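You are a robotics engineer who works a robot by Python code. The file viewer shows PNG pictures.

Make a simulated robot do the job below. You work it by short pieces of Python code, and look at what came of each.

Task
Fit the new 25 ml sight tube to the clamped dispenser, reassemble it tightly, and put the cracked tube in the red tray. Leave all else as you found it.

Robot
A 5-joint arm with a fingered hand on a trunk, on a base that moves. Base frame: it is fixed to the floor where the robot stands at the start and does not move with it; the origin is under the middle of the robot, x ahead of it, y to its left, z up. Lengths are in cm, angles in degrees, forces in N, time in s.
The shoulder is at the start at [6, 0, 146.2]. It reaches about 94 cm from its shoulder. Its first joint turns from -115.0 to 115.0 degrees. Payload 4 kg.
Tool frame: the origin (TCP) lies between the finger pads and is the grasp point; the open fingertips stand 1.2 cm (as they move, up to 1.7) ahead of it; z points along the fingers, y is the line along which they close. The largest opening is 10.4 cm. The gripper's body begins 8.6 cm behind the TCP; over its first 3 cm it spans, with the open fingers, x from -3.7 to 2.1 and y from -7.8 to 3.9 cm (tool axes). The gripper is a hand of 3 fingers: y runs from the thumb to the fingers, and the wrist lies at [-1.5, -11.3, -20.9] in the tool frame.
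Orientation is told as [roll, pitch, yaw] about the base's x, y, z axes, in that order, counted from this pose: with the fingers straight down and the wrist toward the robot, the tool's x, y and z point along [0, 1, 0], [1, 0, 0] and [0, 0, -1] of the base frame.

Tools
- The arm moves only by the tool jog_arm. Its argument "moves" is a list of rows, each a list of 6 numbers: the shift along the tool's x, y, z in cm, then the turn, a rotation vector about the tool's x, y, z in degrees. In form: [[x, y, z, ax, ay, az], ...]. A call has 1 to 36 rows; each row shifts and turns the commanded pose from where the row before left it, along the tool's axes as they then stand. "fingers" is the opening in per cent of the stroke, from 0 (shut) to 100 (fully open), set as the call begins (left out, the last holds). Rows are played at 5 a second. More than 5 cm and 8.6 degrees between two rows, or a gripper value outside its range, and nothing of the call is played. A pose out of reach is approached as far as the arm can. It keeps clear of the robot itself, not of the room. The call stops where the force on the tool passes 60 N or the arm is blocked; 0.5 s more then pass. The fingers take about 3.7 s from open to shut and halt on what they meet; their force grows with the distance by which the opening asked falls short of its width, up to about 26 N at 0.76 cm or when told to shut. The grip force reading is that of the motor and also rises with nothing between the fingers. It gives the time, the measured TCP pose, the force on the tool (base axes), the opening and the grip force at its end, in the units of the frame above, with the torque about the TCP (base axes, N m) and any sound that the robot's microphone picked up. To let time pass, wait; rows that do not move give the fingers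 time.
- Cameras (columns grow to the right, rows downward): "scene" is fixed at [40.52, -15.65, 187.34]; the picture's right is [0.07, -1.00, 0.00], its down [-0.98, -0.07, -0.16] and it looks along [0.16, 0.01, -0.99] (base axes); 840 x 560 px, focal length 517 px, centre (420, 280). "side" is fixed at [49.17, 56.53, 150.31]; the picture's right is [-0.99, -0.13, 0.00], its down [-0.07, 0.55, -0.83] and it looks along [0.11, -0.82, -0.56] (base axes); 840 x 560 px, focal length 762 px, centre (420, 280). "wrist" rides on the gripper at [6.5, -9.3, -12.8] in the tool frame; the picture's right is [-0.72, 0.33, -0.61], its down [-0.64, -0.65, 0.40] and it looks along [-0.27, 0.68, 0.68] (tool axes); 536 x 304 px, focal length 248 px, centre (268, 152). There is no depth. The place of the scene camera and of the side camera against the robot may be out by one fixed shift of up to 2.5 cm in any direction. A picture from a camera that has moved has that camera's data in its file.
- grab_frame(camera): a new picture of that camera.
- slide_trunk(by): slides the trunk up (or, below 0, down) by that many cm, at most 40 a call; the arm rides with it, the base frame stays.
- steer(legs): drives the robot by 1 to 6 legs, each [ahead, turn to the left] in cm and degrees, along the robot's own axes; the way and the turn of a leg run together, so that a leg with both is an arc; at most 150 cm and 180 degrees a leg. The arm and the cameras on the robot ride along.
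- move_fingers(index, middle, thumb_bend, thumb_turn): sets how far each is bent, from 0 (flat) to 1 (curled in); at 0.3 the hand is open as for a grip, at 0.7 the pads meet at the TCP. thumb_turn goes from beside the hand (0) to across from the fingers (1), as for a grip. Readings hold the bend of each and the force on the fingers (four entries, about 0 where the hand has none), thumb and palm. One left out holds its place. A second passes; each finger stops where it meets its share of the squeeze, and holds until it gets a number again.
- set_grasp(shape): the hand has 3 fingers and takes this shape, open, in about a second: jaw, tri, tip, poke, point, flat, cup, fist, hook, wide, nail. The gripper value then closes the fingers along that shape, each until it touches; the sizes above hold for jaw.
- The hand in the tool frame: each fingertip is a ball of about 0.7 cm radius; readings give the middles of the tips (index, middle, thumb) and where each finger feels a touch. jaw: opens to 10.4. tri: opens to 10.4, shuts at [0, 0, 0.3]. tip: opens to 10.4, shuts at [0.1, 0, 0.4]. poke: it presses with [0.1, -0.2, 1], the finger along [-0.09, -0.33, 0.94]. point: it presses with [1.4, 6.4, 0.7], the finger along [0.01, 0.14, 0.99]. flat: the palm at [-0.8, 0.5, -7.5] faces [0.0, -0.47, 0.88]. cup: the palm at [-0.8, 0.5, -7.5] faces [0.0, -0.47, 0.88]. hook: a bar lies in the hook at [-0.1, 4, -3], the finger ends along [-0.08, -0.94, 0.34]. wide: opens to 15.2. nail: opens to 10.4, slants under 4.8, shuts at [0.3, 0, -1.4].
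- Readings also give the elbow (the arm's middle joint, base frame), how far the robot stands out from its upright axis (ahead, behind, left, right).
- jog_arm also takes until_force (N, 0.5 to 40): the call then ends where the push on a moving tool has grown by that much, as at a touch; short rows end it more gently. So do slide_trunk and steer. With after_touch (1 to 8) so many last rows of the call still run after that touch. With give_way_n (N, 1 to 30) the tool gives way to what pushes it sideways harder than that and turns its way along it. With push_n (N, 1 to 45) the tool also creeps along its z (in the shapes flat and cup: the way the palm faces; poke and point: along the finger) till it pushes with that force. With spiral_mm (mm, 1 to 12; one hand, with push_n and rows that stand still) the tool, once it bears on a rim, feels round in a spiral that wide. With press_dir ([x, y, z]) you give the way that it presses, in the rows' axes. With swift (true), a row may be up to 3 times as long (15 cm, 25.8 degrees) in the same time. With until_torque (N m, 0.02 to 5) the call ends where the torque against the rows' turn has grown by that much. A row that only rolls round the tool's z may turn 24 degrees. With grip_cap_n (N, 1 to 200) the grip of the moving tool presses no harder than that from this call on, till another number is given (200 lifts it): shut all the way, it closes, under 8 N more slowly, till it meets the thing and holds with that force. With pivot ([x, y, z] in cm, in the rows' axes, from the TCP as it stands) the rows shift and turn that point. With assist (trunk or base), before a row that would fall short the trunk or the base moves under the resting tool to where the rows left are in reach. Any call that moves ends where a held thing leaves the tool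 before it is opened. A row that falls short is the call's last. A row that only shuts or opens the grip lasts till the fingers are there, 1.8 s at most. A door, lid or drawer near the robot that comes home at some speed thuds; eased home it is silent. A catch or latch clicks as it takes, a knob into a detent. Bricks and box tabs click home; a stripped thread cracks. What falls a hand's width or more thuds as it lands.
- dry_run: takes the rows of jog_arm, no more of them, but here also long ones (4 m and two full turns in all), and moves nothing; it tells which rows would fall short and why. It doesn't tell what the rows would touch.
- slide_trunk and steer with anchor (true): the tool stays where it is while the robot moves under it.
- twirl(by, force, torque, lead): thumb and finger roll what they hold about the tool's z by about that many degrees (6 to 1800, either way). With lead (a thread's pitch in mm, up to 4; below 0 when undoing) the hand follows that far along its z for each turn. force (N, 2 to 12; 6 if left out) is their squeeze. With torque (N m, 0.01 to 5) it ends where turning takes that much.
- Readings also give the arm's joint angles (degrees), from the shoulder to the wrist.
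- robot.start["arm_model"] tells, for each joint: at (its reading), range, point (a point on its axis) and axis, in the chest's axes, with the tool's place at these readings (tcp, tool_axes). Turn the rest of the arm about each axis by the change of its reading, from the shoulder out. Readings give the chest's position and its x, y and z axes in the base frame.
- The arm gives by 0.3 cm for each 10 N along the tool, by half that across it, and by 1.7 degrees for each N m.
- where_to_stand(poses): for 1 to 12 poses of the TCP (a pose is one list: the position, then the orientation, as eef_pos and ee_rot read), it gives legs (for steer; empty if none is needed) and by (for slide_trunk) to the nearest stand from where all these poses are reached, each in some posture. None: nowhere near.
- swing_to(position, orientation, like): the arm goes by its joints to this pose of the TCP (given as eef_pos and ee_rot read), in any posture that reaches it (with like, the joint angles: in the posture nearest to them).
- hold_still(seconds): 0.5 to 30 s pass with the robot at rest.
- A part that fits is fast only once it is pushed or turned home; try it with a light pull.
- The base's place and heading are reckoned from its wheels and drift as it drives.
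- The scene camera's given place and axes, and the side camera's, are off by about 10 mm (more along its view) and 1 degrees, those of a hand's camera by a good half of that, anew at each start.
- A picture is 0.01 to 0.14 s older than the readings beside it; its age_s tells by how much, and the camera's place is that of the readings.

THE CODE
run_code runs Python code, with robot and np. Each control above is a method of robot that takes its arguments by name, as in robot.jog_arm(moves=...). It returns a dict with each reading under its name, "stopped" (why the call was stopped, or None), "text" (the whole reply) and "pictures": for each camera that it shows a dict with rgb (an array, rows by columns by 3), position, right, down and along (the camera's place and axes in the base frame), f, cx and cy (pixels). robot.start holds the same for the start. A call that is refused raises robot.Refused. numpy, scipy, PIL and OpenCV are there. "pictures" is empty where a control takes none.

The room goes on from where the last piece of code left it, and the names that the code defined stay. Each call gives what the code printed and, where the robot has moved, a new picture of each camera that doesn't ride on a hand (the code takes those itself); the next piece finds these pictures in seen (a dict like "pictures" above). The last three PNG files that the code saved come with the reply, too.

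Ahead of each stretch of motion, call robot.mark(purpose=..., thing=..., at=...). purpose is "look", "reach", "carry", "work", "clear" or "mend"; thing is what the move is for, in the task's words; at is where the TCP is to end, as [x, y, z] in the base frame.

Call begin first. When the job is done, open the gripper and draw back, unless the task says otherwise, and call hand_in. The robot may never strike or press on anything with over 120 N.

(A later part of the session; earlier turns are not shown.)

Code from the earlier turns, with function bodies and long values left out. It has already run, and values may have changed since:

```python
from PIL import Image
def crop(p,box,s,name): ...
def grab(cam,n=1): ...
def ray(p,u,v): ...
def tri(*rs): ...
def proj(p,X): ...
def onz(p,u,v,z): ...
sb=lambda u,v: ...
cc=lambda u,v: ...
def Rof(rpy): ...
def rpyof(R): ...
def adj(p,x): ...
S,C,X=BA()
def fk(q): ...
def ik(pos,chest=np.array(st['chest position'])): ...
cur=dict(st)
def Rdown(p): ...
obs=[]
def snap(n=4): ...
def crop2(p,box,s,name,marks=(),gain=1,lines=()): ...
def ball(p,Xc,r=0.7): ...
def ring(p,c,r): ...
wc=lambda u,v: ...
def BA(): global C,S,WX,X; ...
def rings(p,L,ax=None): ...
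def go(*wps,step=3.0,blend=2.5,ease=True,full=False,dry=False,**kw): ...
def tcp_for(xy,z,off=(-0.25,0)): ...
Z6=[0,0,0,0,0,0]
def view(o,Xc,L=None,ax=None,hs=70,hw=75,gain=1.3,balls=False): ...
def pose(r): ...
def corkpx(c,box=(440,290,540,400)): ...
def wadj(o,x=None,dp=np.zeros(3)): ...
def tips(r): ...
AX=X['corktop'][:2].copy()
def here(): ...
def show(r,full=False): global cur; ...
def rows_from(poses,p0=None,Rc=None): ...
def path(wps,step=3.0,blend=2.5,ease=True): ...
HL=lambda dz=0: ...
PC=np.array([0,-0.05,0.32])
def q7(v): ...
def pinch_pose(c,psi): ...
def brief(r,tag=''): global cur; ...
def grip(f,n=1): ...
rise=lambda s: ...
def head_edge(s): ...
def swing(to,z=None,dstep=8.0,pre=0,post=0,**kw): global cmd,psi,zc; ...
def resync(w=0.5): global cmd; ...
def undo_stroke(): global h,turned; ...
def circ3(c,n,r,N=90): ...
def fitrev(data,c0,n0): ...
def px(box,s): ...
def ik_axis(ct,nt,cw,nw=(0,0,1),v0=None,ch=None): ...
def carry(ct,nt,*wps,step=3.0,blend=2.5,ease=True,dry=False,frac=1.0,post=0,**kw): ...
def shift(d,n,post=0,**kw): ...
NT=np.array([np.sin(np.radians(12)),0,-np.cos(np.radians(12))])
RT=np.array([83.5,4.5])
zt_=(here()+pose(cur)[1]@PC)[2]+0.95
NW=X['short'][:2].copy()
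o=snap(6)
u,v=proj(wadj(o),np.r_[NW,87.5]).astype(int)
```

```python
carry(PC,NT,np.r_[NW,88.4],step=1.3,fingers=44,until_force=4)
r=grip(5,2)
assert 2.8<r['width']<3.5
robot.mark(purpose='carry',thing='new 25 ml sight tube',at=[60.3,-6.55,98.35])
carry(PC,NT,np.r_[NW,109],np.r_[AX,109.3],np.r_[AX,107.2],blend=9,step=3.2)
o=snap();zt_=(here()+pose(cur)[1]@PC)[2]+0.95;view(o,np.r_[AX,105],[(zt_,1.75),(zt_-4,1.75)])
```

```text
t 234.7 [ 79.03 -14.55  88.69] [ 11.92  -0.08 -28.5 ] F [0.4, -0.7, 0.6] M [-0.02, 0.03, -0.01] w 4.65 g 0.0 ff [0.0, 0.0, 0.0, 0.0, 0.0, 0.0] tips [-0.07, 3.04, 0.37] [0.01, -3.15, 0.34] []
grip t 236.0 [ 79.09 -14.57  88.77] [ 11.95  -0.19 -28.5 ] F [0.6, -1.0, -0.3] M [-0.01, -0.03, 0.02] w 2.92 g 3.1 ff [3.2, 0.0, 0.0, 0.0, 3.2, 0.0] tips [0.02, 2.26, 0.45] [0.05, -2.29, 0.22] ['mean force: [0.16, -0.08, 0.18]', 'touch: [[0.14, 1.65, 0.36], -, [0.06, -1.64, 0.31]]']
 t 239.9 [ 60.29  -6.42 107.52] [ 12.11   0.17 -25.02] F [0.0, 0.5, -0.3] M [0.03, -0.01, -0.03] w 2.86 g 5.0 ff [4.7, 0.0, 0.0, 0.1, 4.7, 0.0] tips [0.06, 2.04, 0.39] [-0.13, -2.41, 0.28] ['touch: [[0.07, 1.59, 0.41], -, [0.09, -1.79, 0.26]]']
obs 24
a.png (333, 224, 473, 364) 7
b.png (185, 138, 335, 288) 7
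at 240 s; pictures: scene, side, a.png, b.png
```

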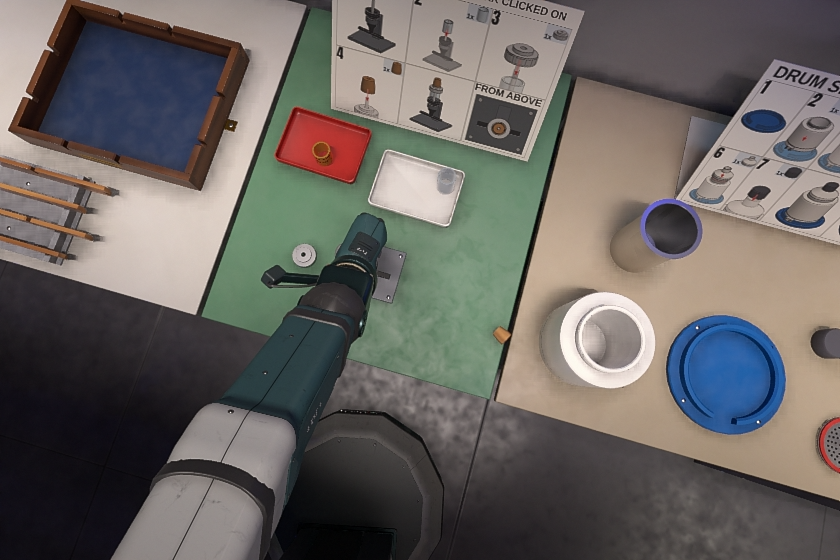

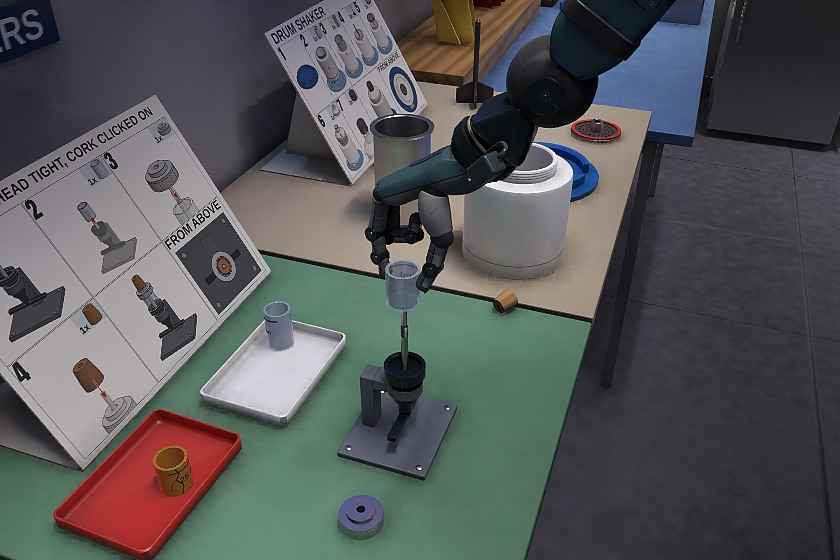

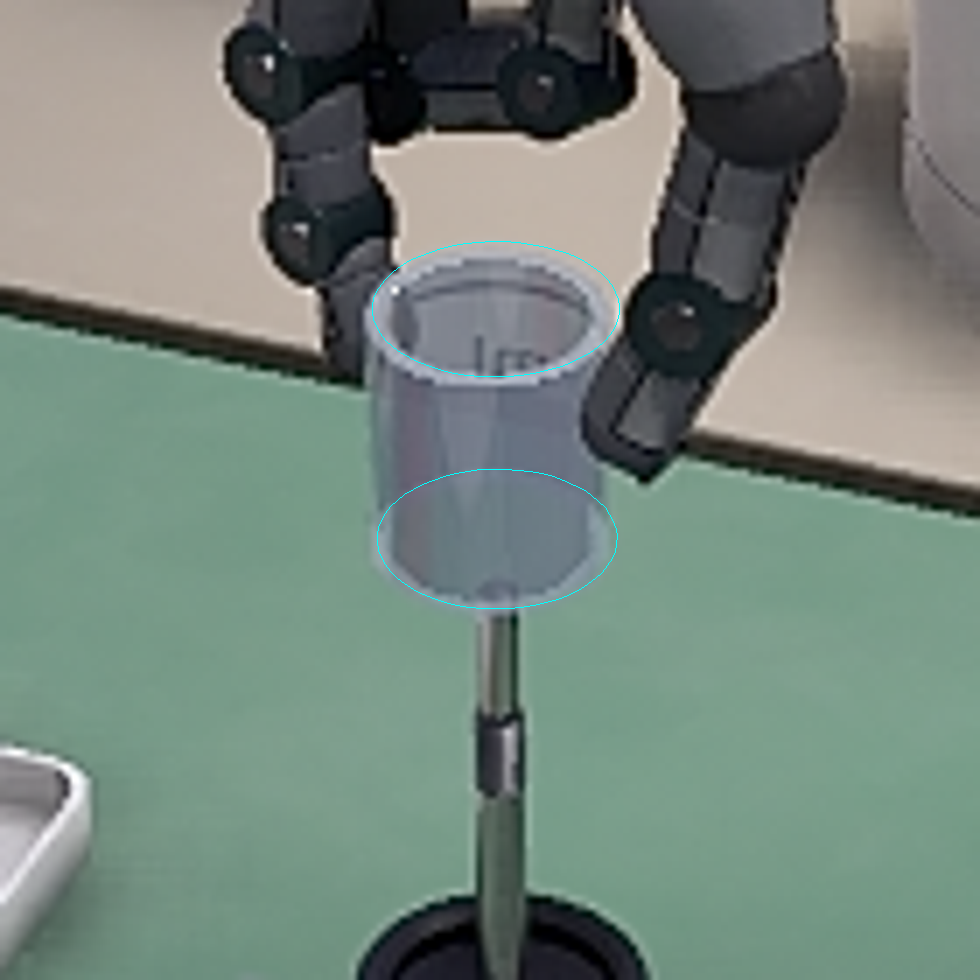

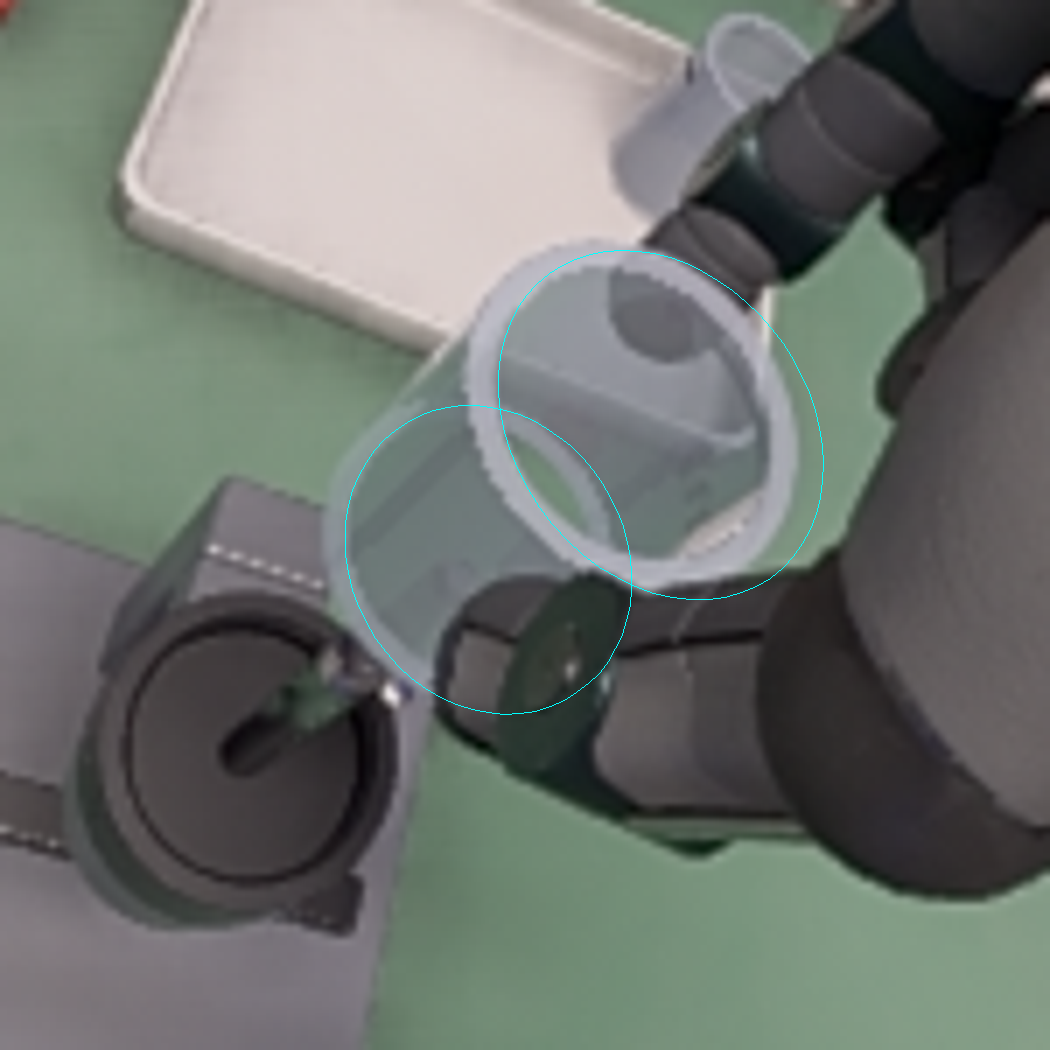

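```python
W=wadj(obs[24]);ps_=px((333,224),7);pw=px((185,138),7)
c,n=fitrev([(S,0,1.75,ps_([(364,315),(615,313),(490,248),(490,386)])),(S,-4,1.75,ps_([(370,540),(612,540),(492,610)])),
 (W,0,1.75,pw([(466,380),(595,237),(798,455),(660,590),(530,525)])),(W,-4,1.75,pw([(323,530),(360,640),(420,693),(350,445)]))],[60.3,-6.3,108.1],[0,0,1])
p,R=pose(cur);cb=c-4*n;print(c,n,cb);TB=R.T@(cb-p);TN=R.T@n;print(TB,TN)
carry(TB,(TN+NT)/2,np.r_[AX,96.0],step=1.6,until_force=3)
o=snap();zb=(here()+pose(cur)[1]@TB)[2];print(here()+pose(cur)[1]@TB);view(o,np.r_[AX,97.5],[(zb+4,1.75),(zb,1.75),(95.4,2.25)],hs=45,hw=55)
```

```text
rms 0.27446351855647366
[ 60.28  -6.13 108.28] [-0.    0.02  1.  ] [ 60.29  -6.2  104.28]
[-0.49 -0.09  3.21] [ 0.22 -0.01 -0.97]
 t 243.7 [60.24 -6.87 99.26] [ 12.32   0.33 -25.83] F [-0.7, -0.7, 0.5] M [0.02, -0.04, -0.01] w 2.79 g 5.0 ff [5.0, 0.0, 0.0, 0.0, 4.9, 0.0] tips [0.06, 2.04, 0.39] [-0.03, -2.36, 0.27] ['touch: [[0.13, 1.78, 0.46], -, [0.08, -1.84, 0.35]]']
obs 25
[60.23 -6.64 96.01]
a.png (359, 306, 449, 396) 11
b.png (203, 153, 313, 263) 9
at 244 s; pictures: scene, side, a.png, b.png
```

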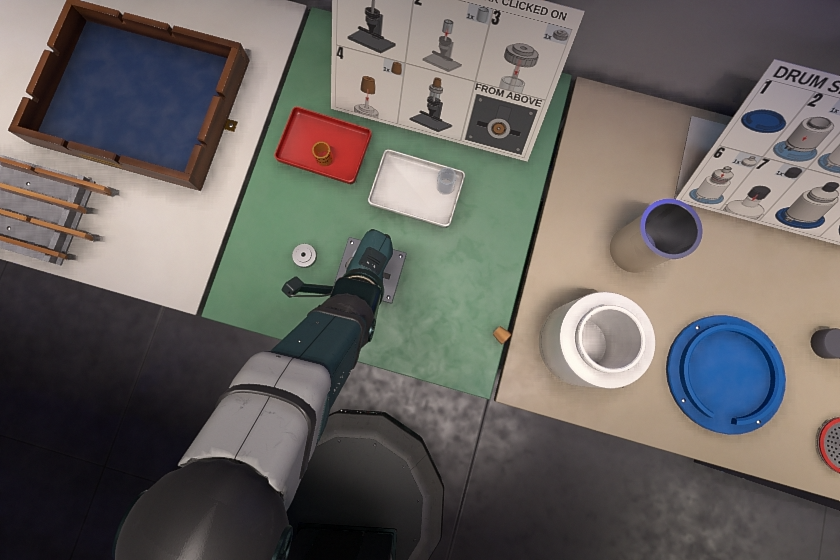

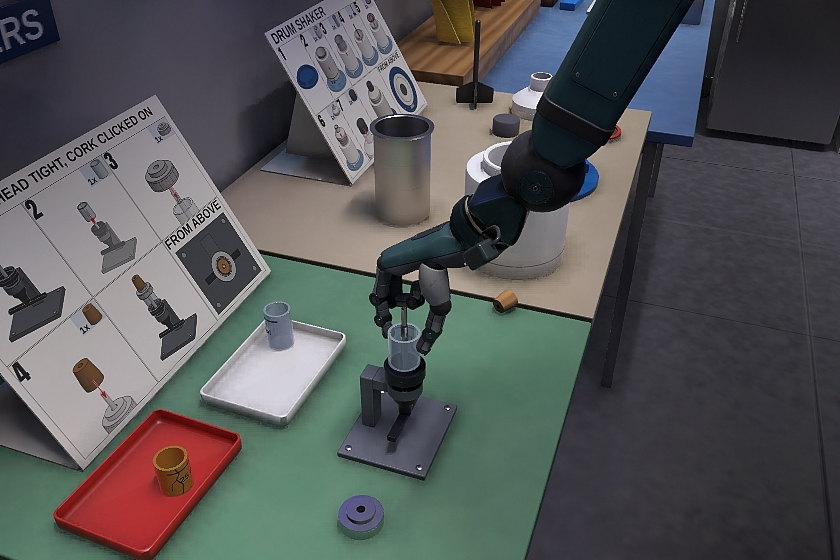

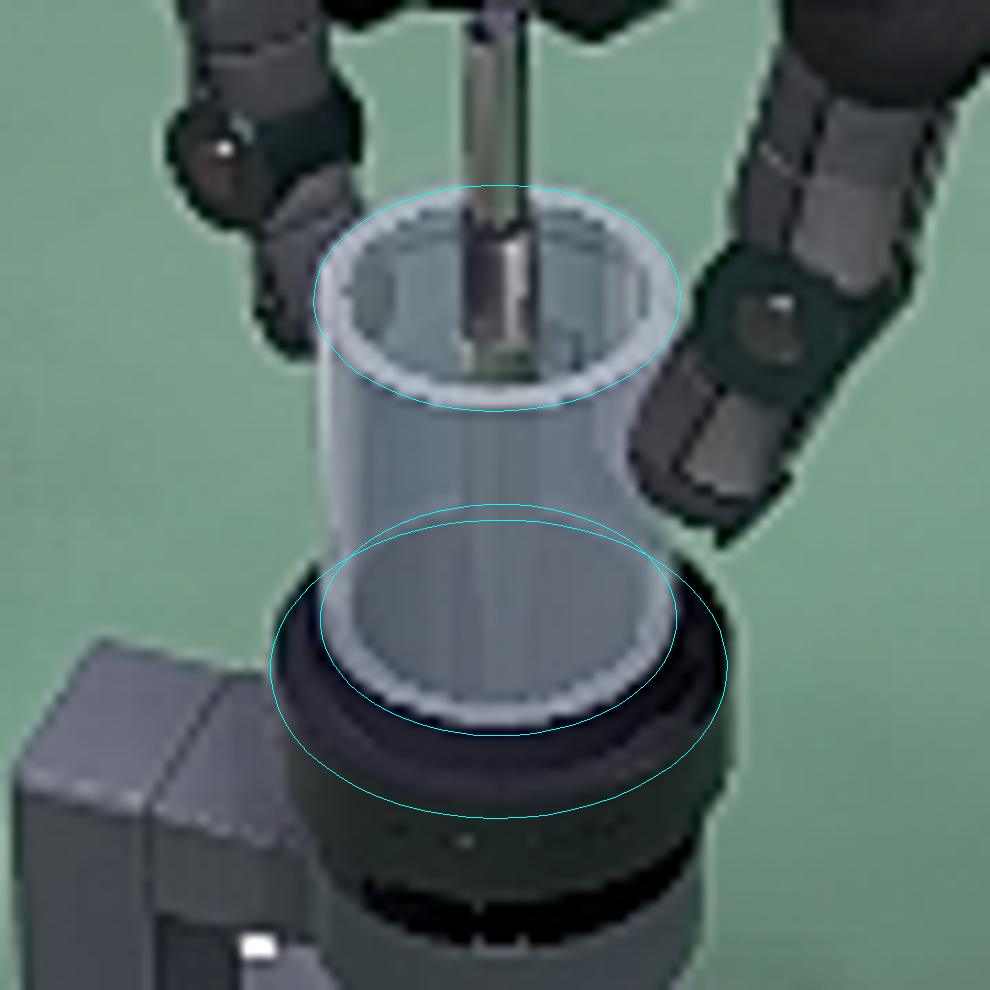

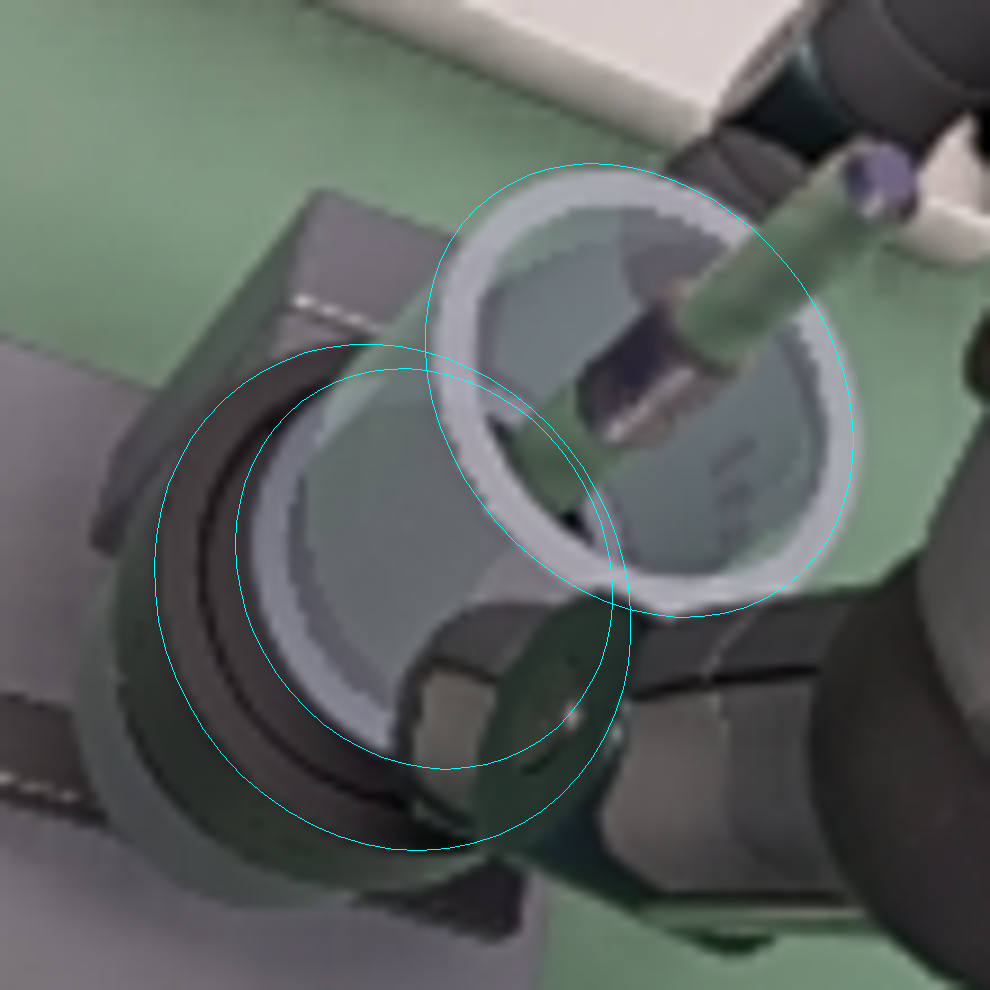

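```python
def steps(L,**kw):
    R=pose(cur)[1]
    return brief(robot.jog_arm(moves=[[float(a) for a in R.T@np.array(d,float)]+[0,0,0] for d in L],**kw))
steps([(-0.02,0.13,-0.2)]+[(0,0,-0.22)]*7,until_force=2.5)
o=snap();print(here()+pose(cur)[1]@TB);view(o,np.r_[AX,97.5],[(98.97,1.75),(94.97,1.75),(95.4,2.25)],hs=45,hw=55)
```

```text
t 245.1 [60.2  -6.76 98.69] [ 12.38   0.35 -25.81] F [-0.6, -0.7, 0.7] M [-0.04, -0.03, -0.01] w 2.79 g 5.1 ff [5.0, 0.0, 0.1, 0.0, 5.1, 0.0] tips [0.06, 2.04, 0.39] [-0.03, -2.36, 0.27] ['touch: [[0.1, 1.72, 0.36], -, [0.04, -1.81, 0.39]]', "stopped in row 5: the force on the tool changed by as much as was asked; the commanded pose now lies on the row's line, as far along as the tool got"]
obs 26
[60.2  -6.53 95.45]
a.png (359, 306, 449, 396) 11
b.png (208, 150, 318, 260) 9
at 245 s; pictures: scene, side, a.png, b.png
```

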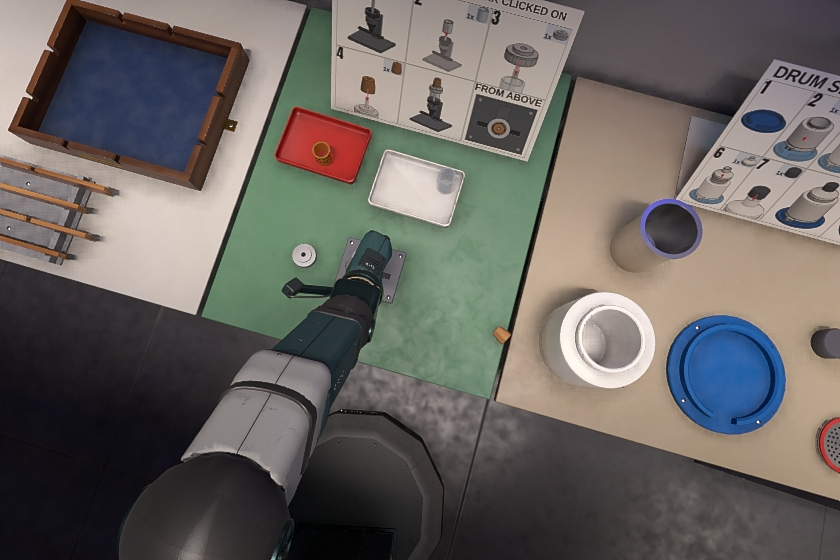

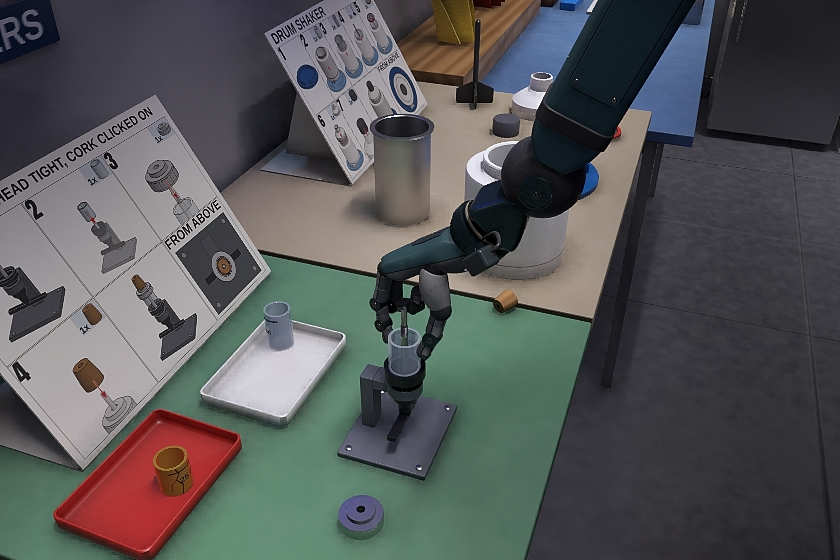

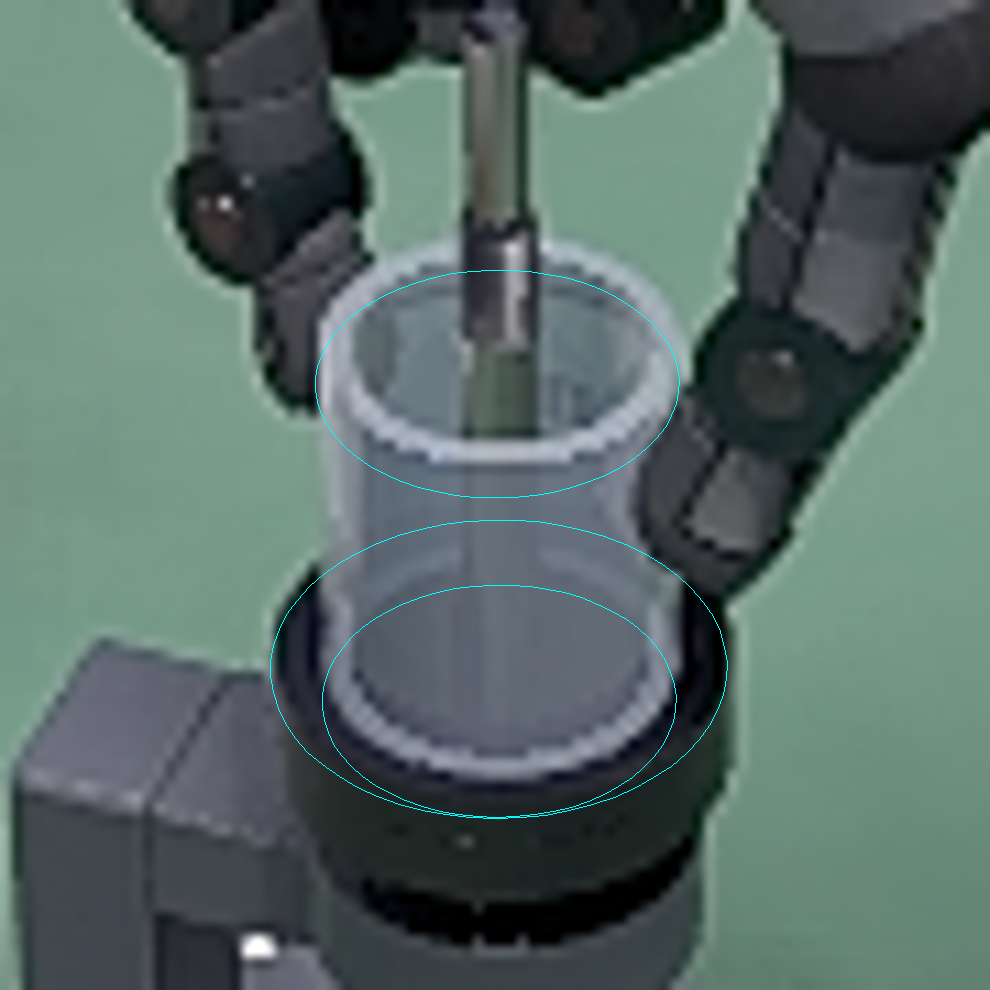

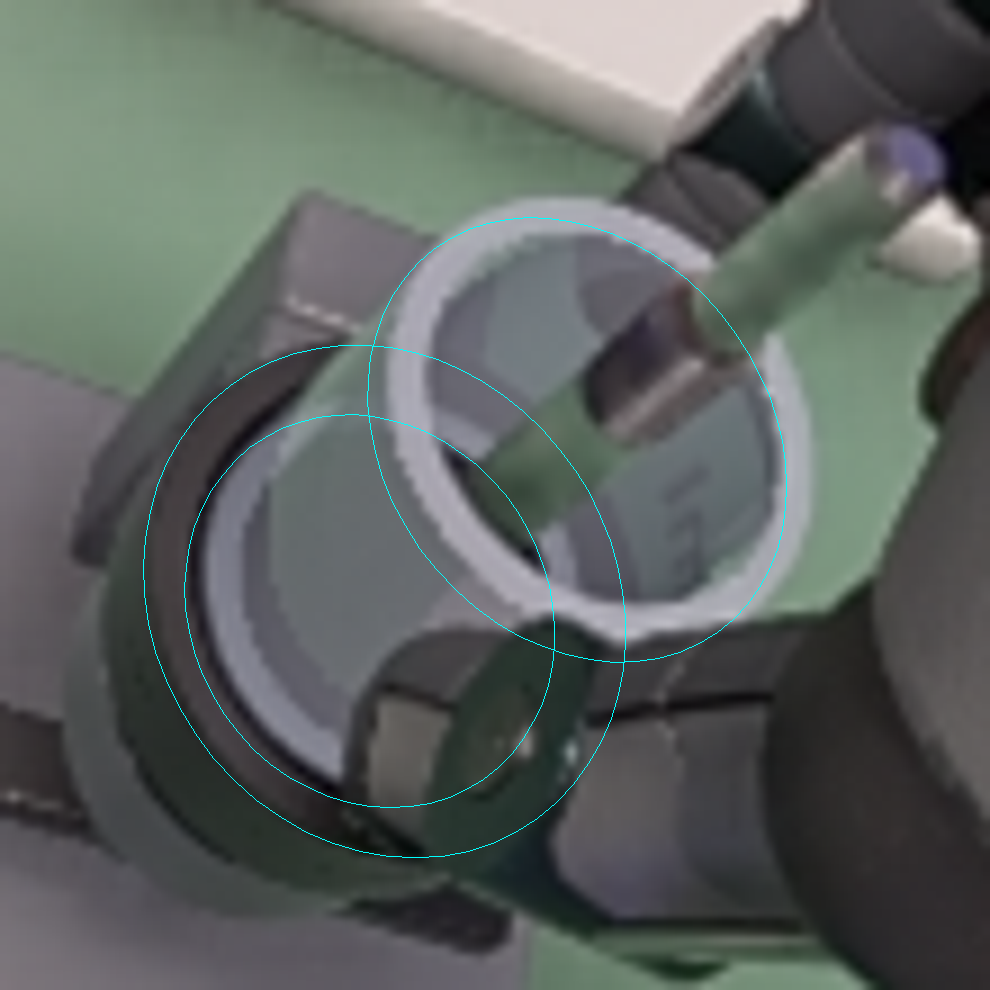

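```python
o=obs[26]
a=crop2(o['s'],(380,345,430,390),14,None,gain=2.0);b=crop2(obs[24]['s'],(380,345,430,390),14,None,gain=2.0,lines=[ring(S,np.r_[AX+[-.03,0],95.42],1.8)])
im=Image.new('RGB',(1400,630));im.paste(a,(0,0));im.paste(b,(700,0));im.save('a.png')
crop2(o['w'],(218,180,288,250),14,'b.png',gain=2.0,lines=[ring(wadj(o),np.r_[AX+[-.03,0],95.42],1.8)])
crop2(obs[24]['w'],(190,215,250,275),14,'c.png',gain=2.0,lines=[ring(wadj(obs[24]),np.r_[AX+[-.03,0],95.42],1.8)])
```

```text
at 245 s; pictures: a.png, b.png, c.png
```

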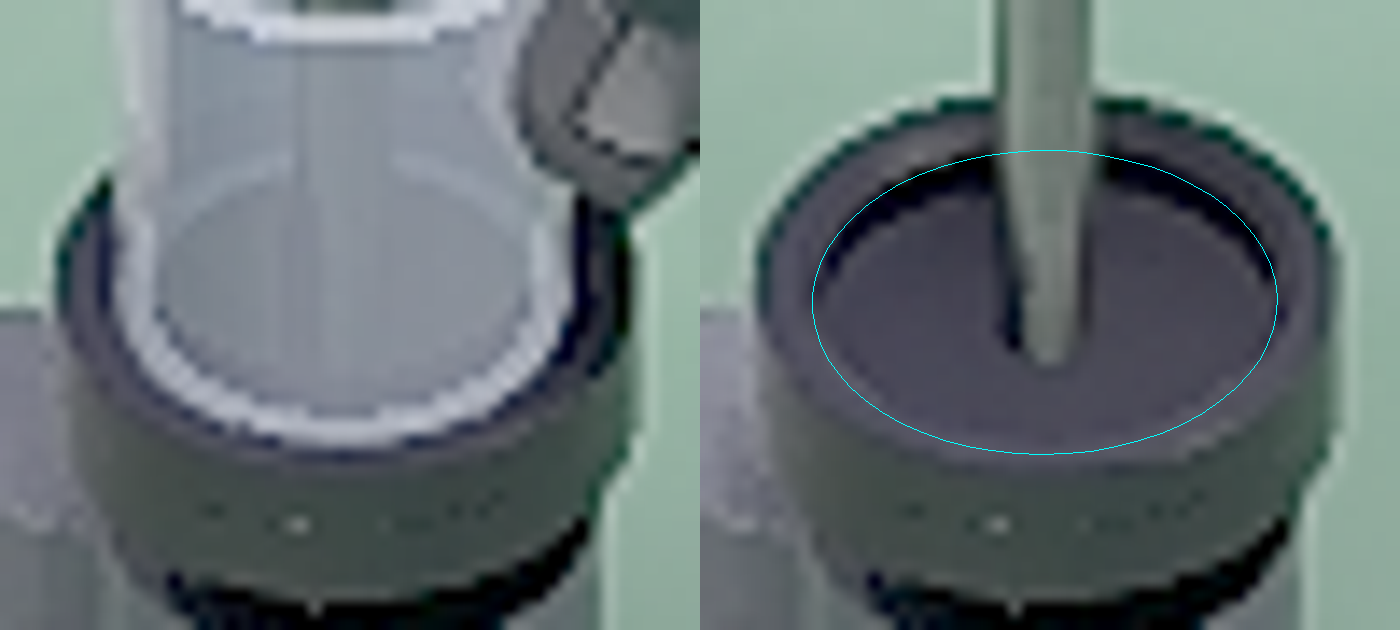

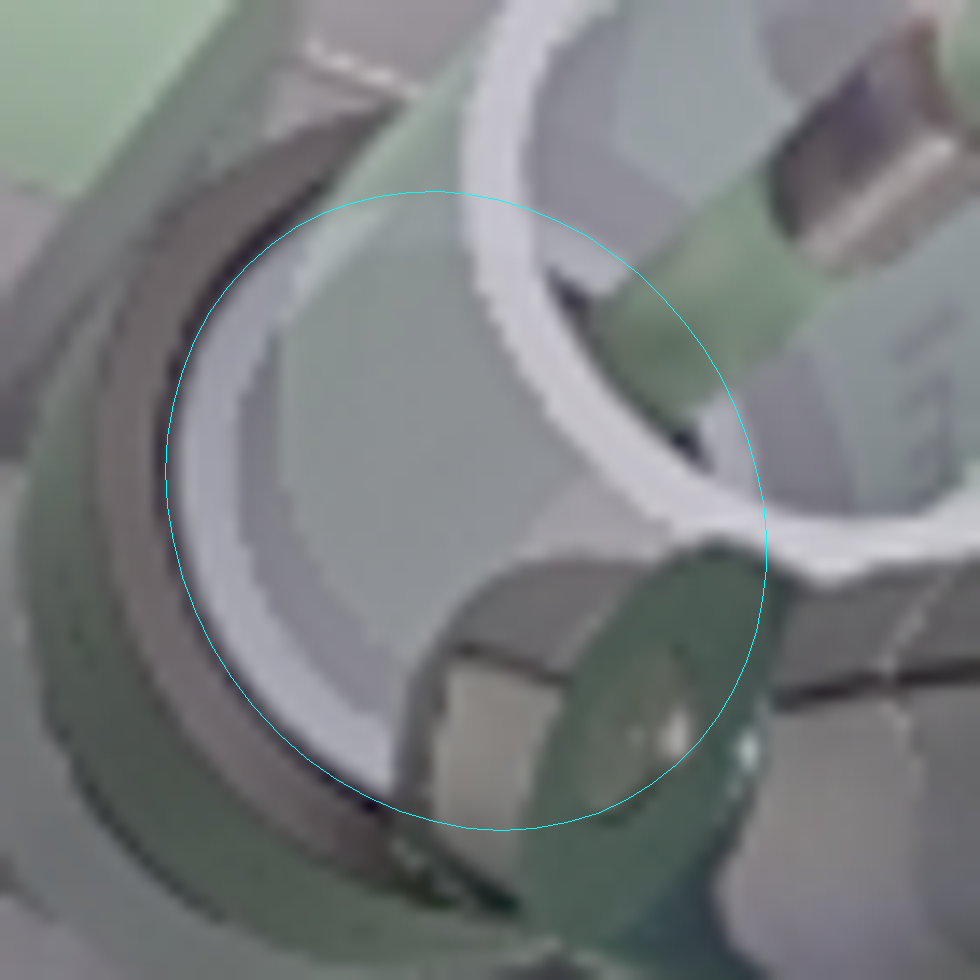

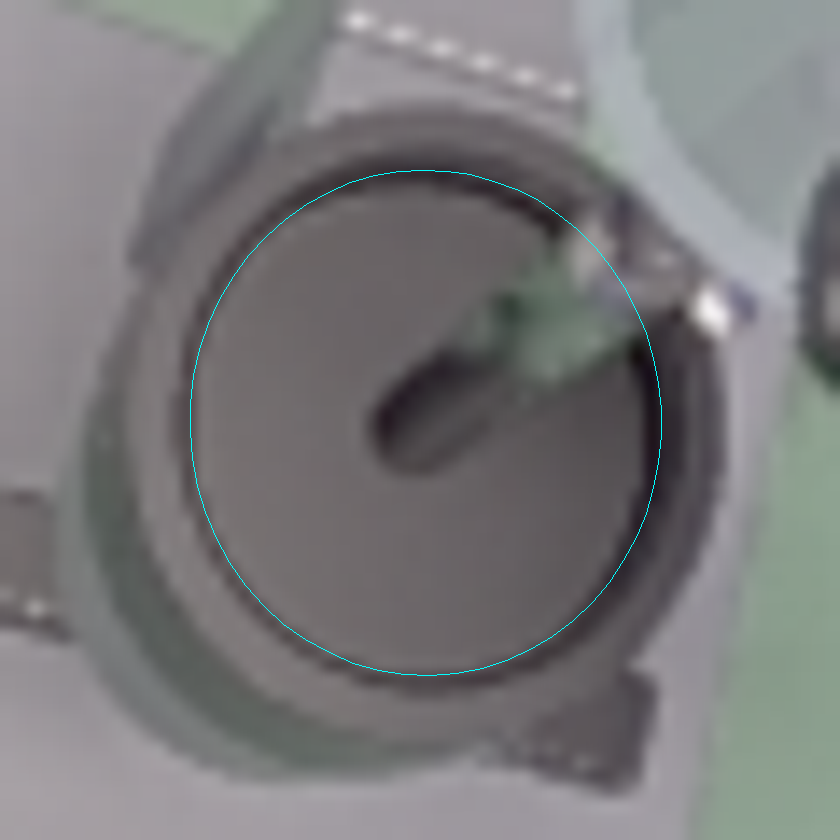

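```python
robot.mark(purpose='work',thing='new 25 ml sight tube',at=[60.2,-6.7,98.2])
steps([(0,0.06,-0.03)]+[(0,0,-0.14)]*6,until_force=5)
o=snap();print(here()+pose(cur)[1]@TB);view(o,np.r_[AX,97.5],[(98.97,1.75),(94.97,1.75),(95.4,2.25)],hs=45,hw=55)
```

```text
t 247.1 [60.22 -6.78 98.28] [ 12.39   0.34 -25.81] F [-0.2, -0.4, 1.2] M [0.0, 0.04, 0.01] w 2.83 g 5.1 ff [5.3, 0.1, 0.0, 0.0, 5.4, 0.0] tips [0.06, 2.04, 0.39] [-0.03, -2.36, 0.27] ['touch: [[0.16, 1.69, 0.38], -, [0.12, -1.83, 0.45]]', "stopped in row 7: the force on the tool changed by as much as was asked; the commanded pose now lies on the row's line, as far along as the tool got"]
obs 27
[60.22 -6.54 95.04]
a.png (359, 306, 449, 396) 11
b.png (210, 148, 320, 258) 9
at 247 s; pictures: scene, side, a.png, b.png
```

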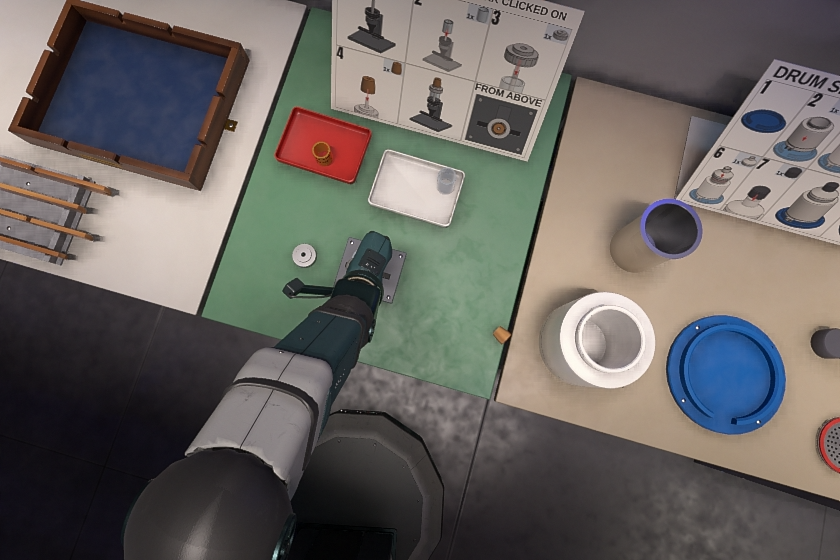

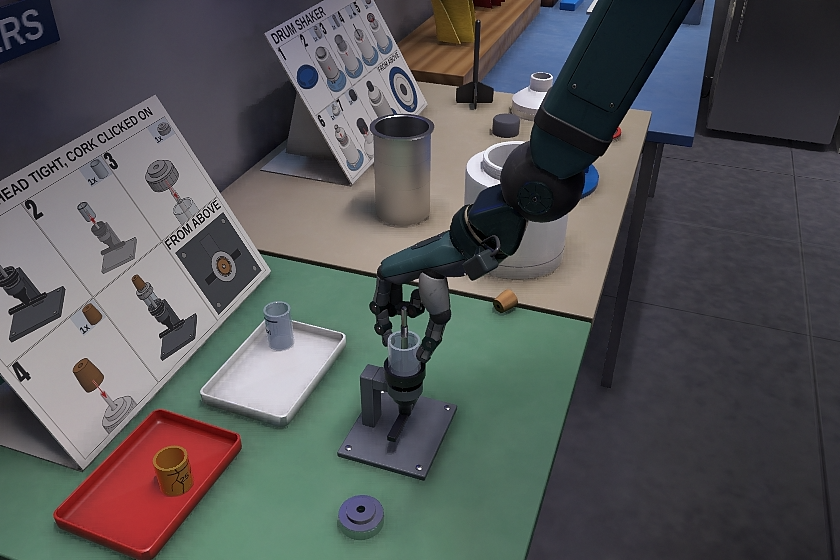

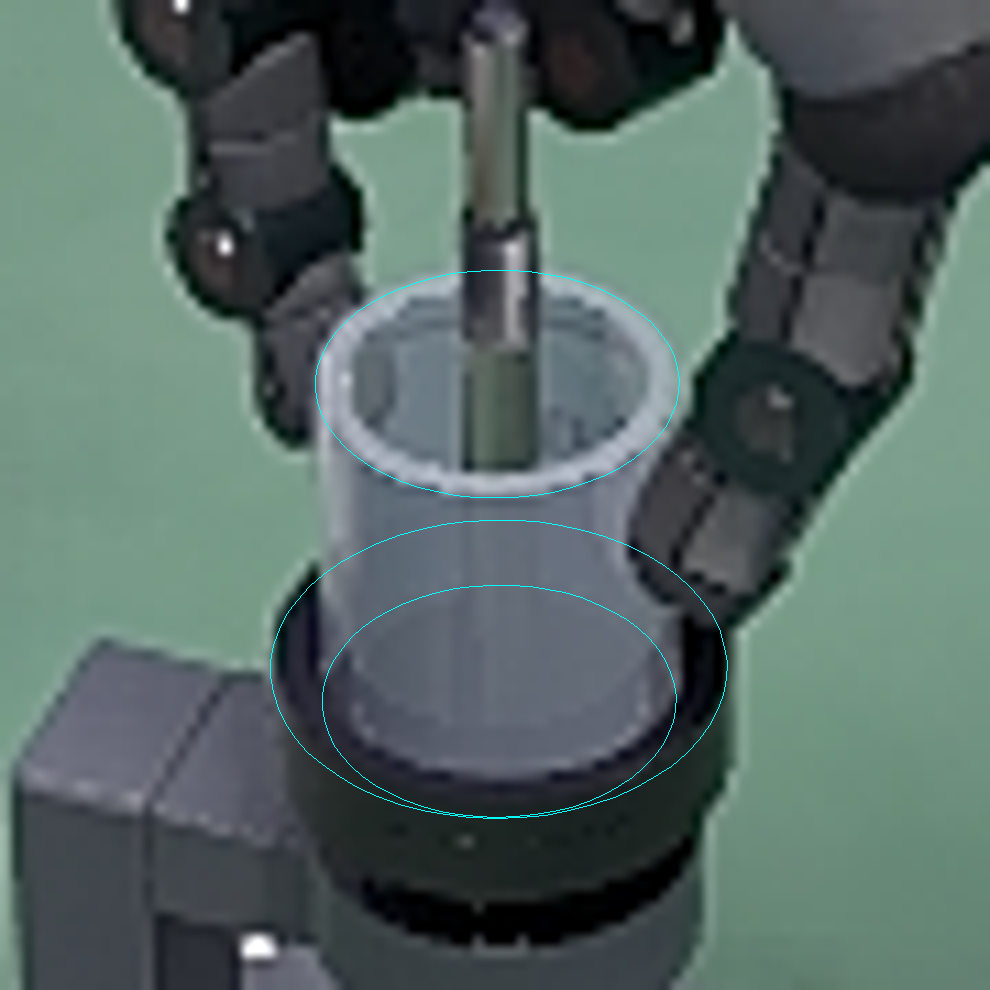

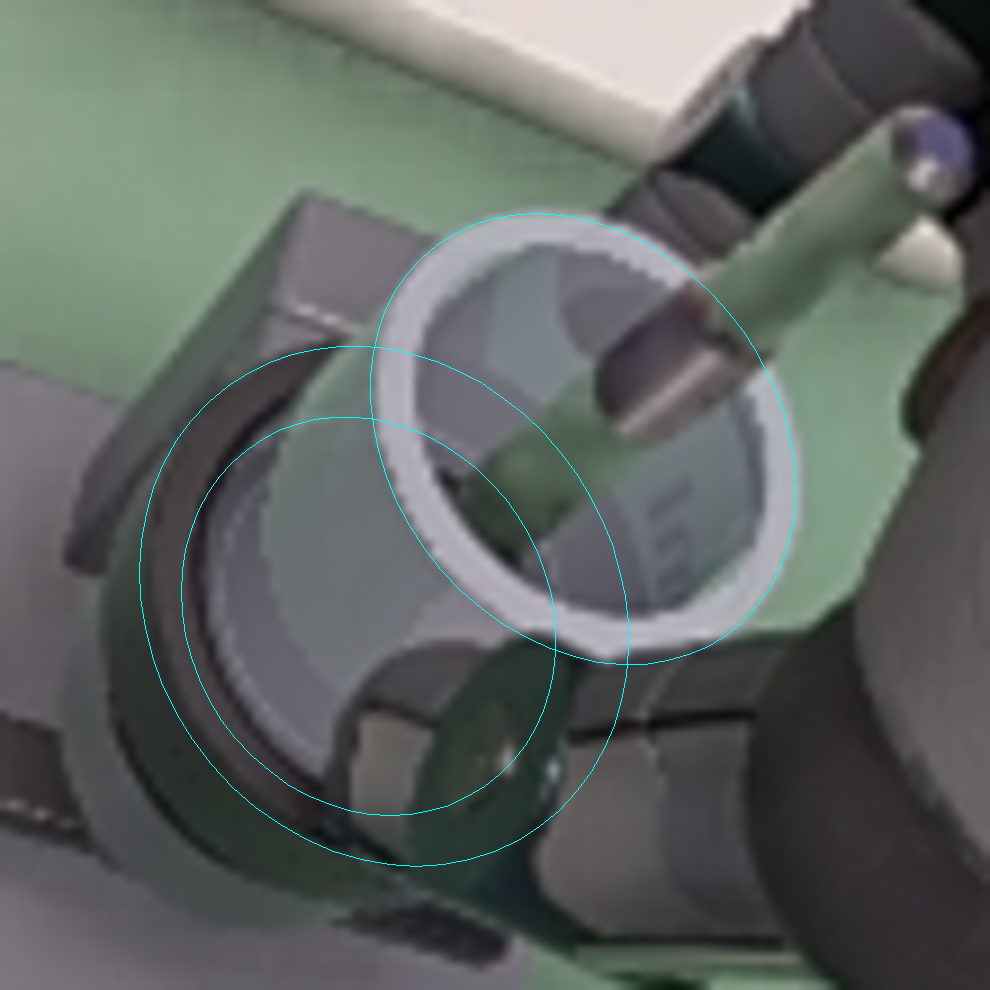

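```python
crop2(obs[27]['s'],(330,488,392,545),14,'c.png')
HS=np.array([62.65,6.42]);UP=np.array([0,0,-1.])
robot.mark(purpose='clear',thing='new 25 ml sight tube',at=[60.2,-6.7,105])
brief(robot.jog_arm(moves=[Z6],fingers=50))
robot.mark(purpose='reach',thing='dispenser head',at=[62.7,6.4,86.5])
carry(PC,UP,np.r_[AX+[0,-0.3],107.5],np.r_[HS,106.5],np.r_[HS,89.3],blend=3.5,step=3.2,fingers=57)
o=snap();view(o,np.r_[HS,87],HL(86.05-99.8),ax=HS,hs=50,hw=55)
```

```text
t 248.3 [60.23 -6.77 98.19] [ 12.38   0.35 -25.81] F [-0.3, 0.3, 0.3] M [-0.03, -0.03, -0.02] w 5.19 g 0.1 ff [0.1, 0.0, 0.0, 0.1, 0.0, 0.0] tips [-0.04, 3.28, 0.38] [0.03, -3.44, 0.24] ['mean force: [0.47, -0.1, 1.03]']
 t 251.9 [62.62  6.41 89.44] [-0.01 -0.19  5.  ] F [0.0, 0.2, -1.0] M [0.0, 0.04, -0.03] w 5.89 g 0.1 ff [0.0, 0.0, 0.0, 0.0, 0.0, 0.0] tips [0.1, 3.64, 0.37] [0.04, -3.7, 0.34] []
obs 28
a.png (312, 460, 412, 560) 10
b.png (199, 153, 309, 263) 9
at 252 s; pictures: scene, side, c.png, a.png, b.png
```

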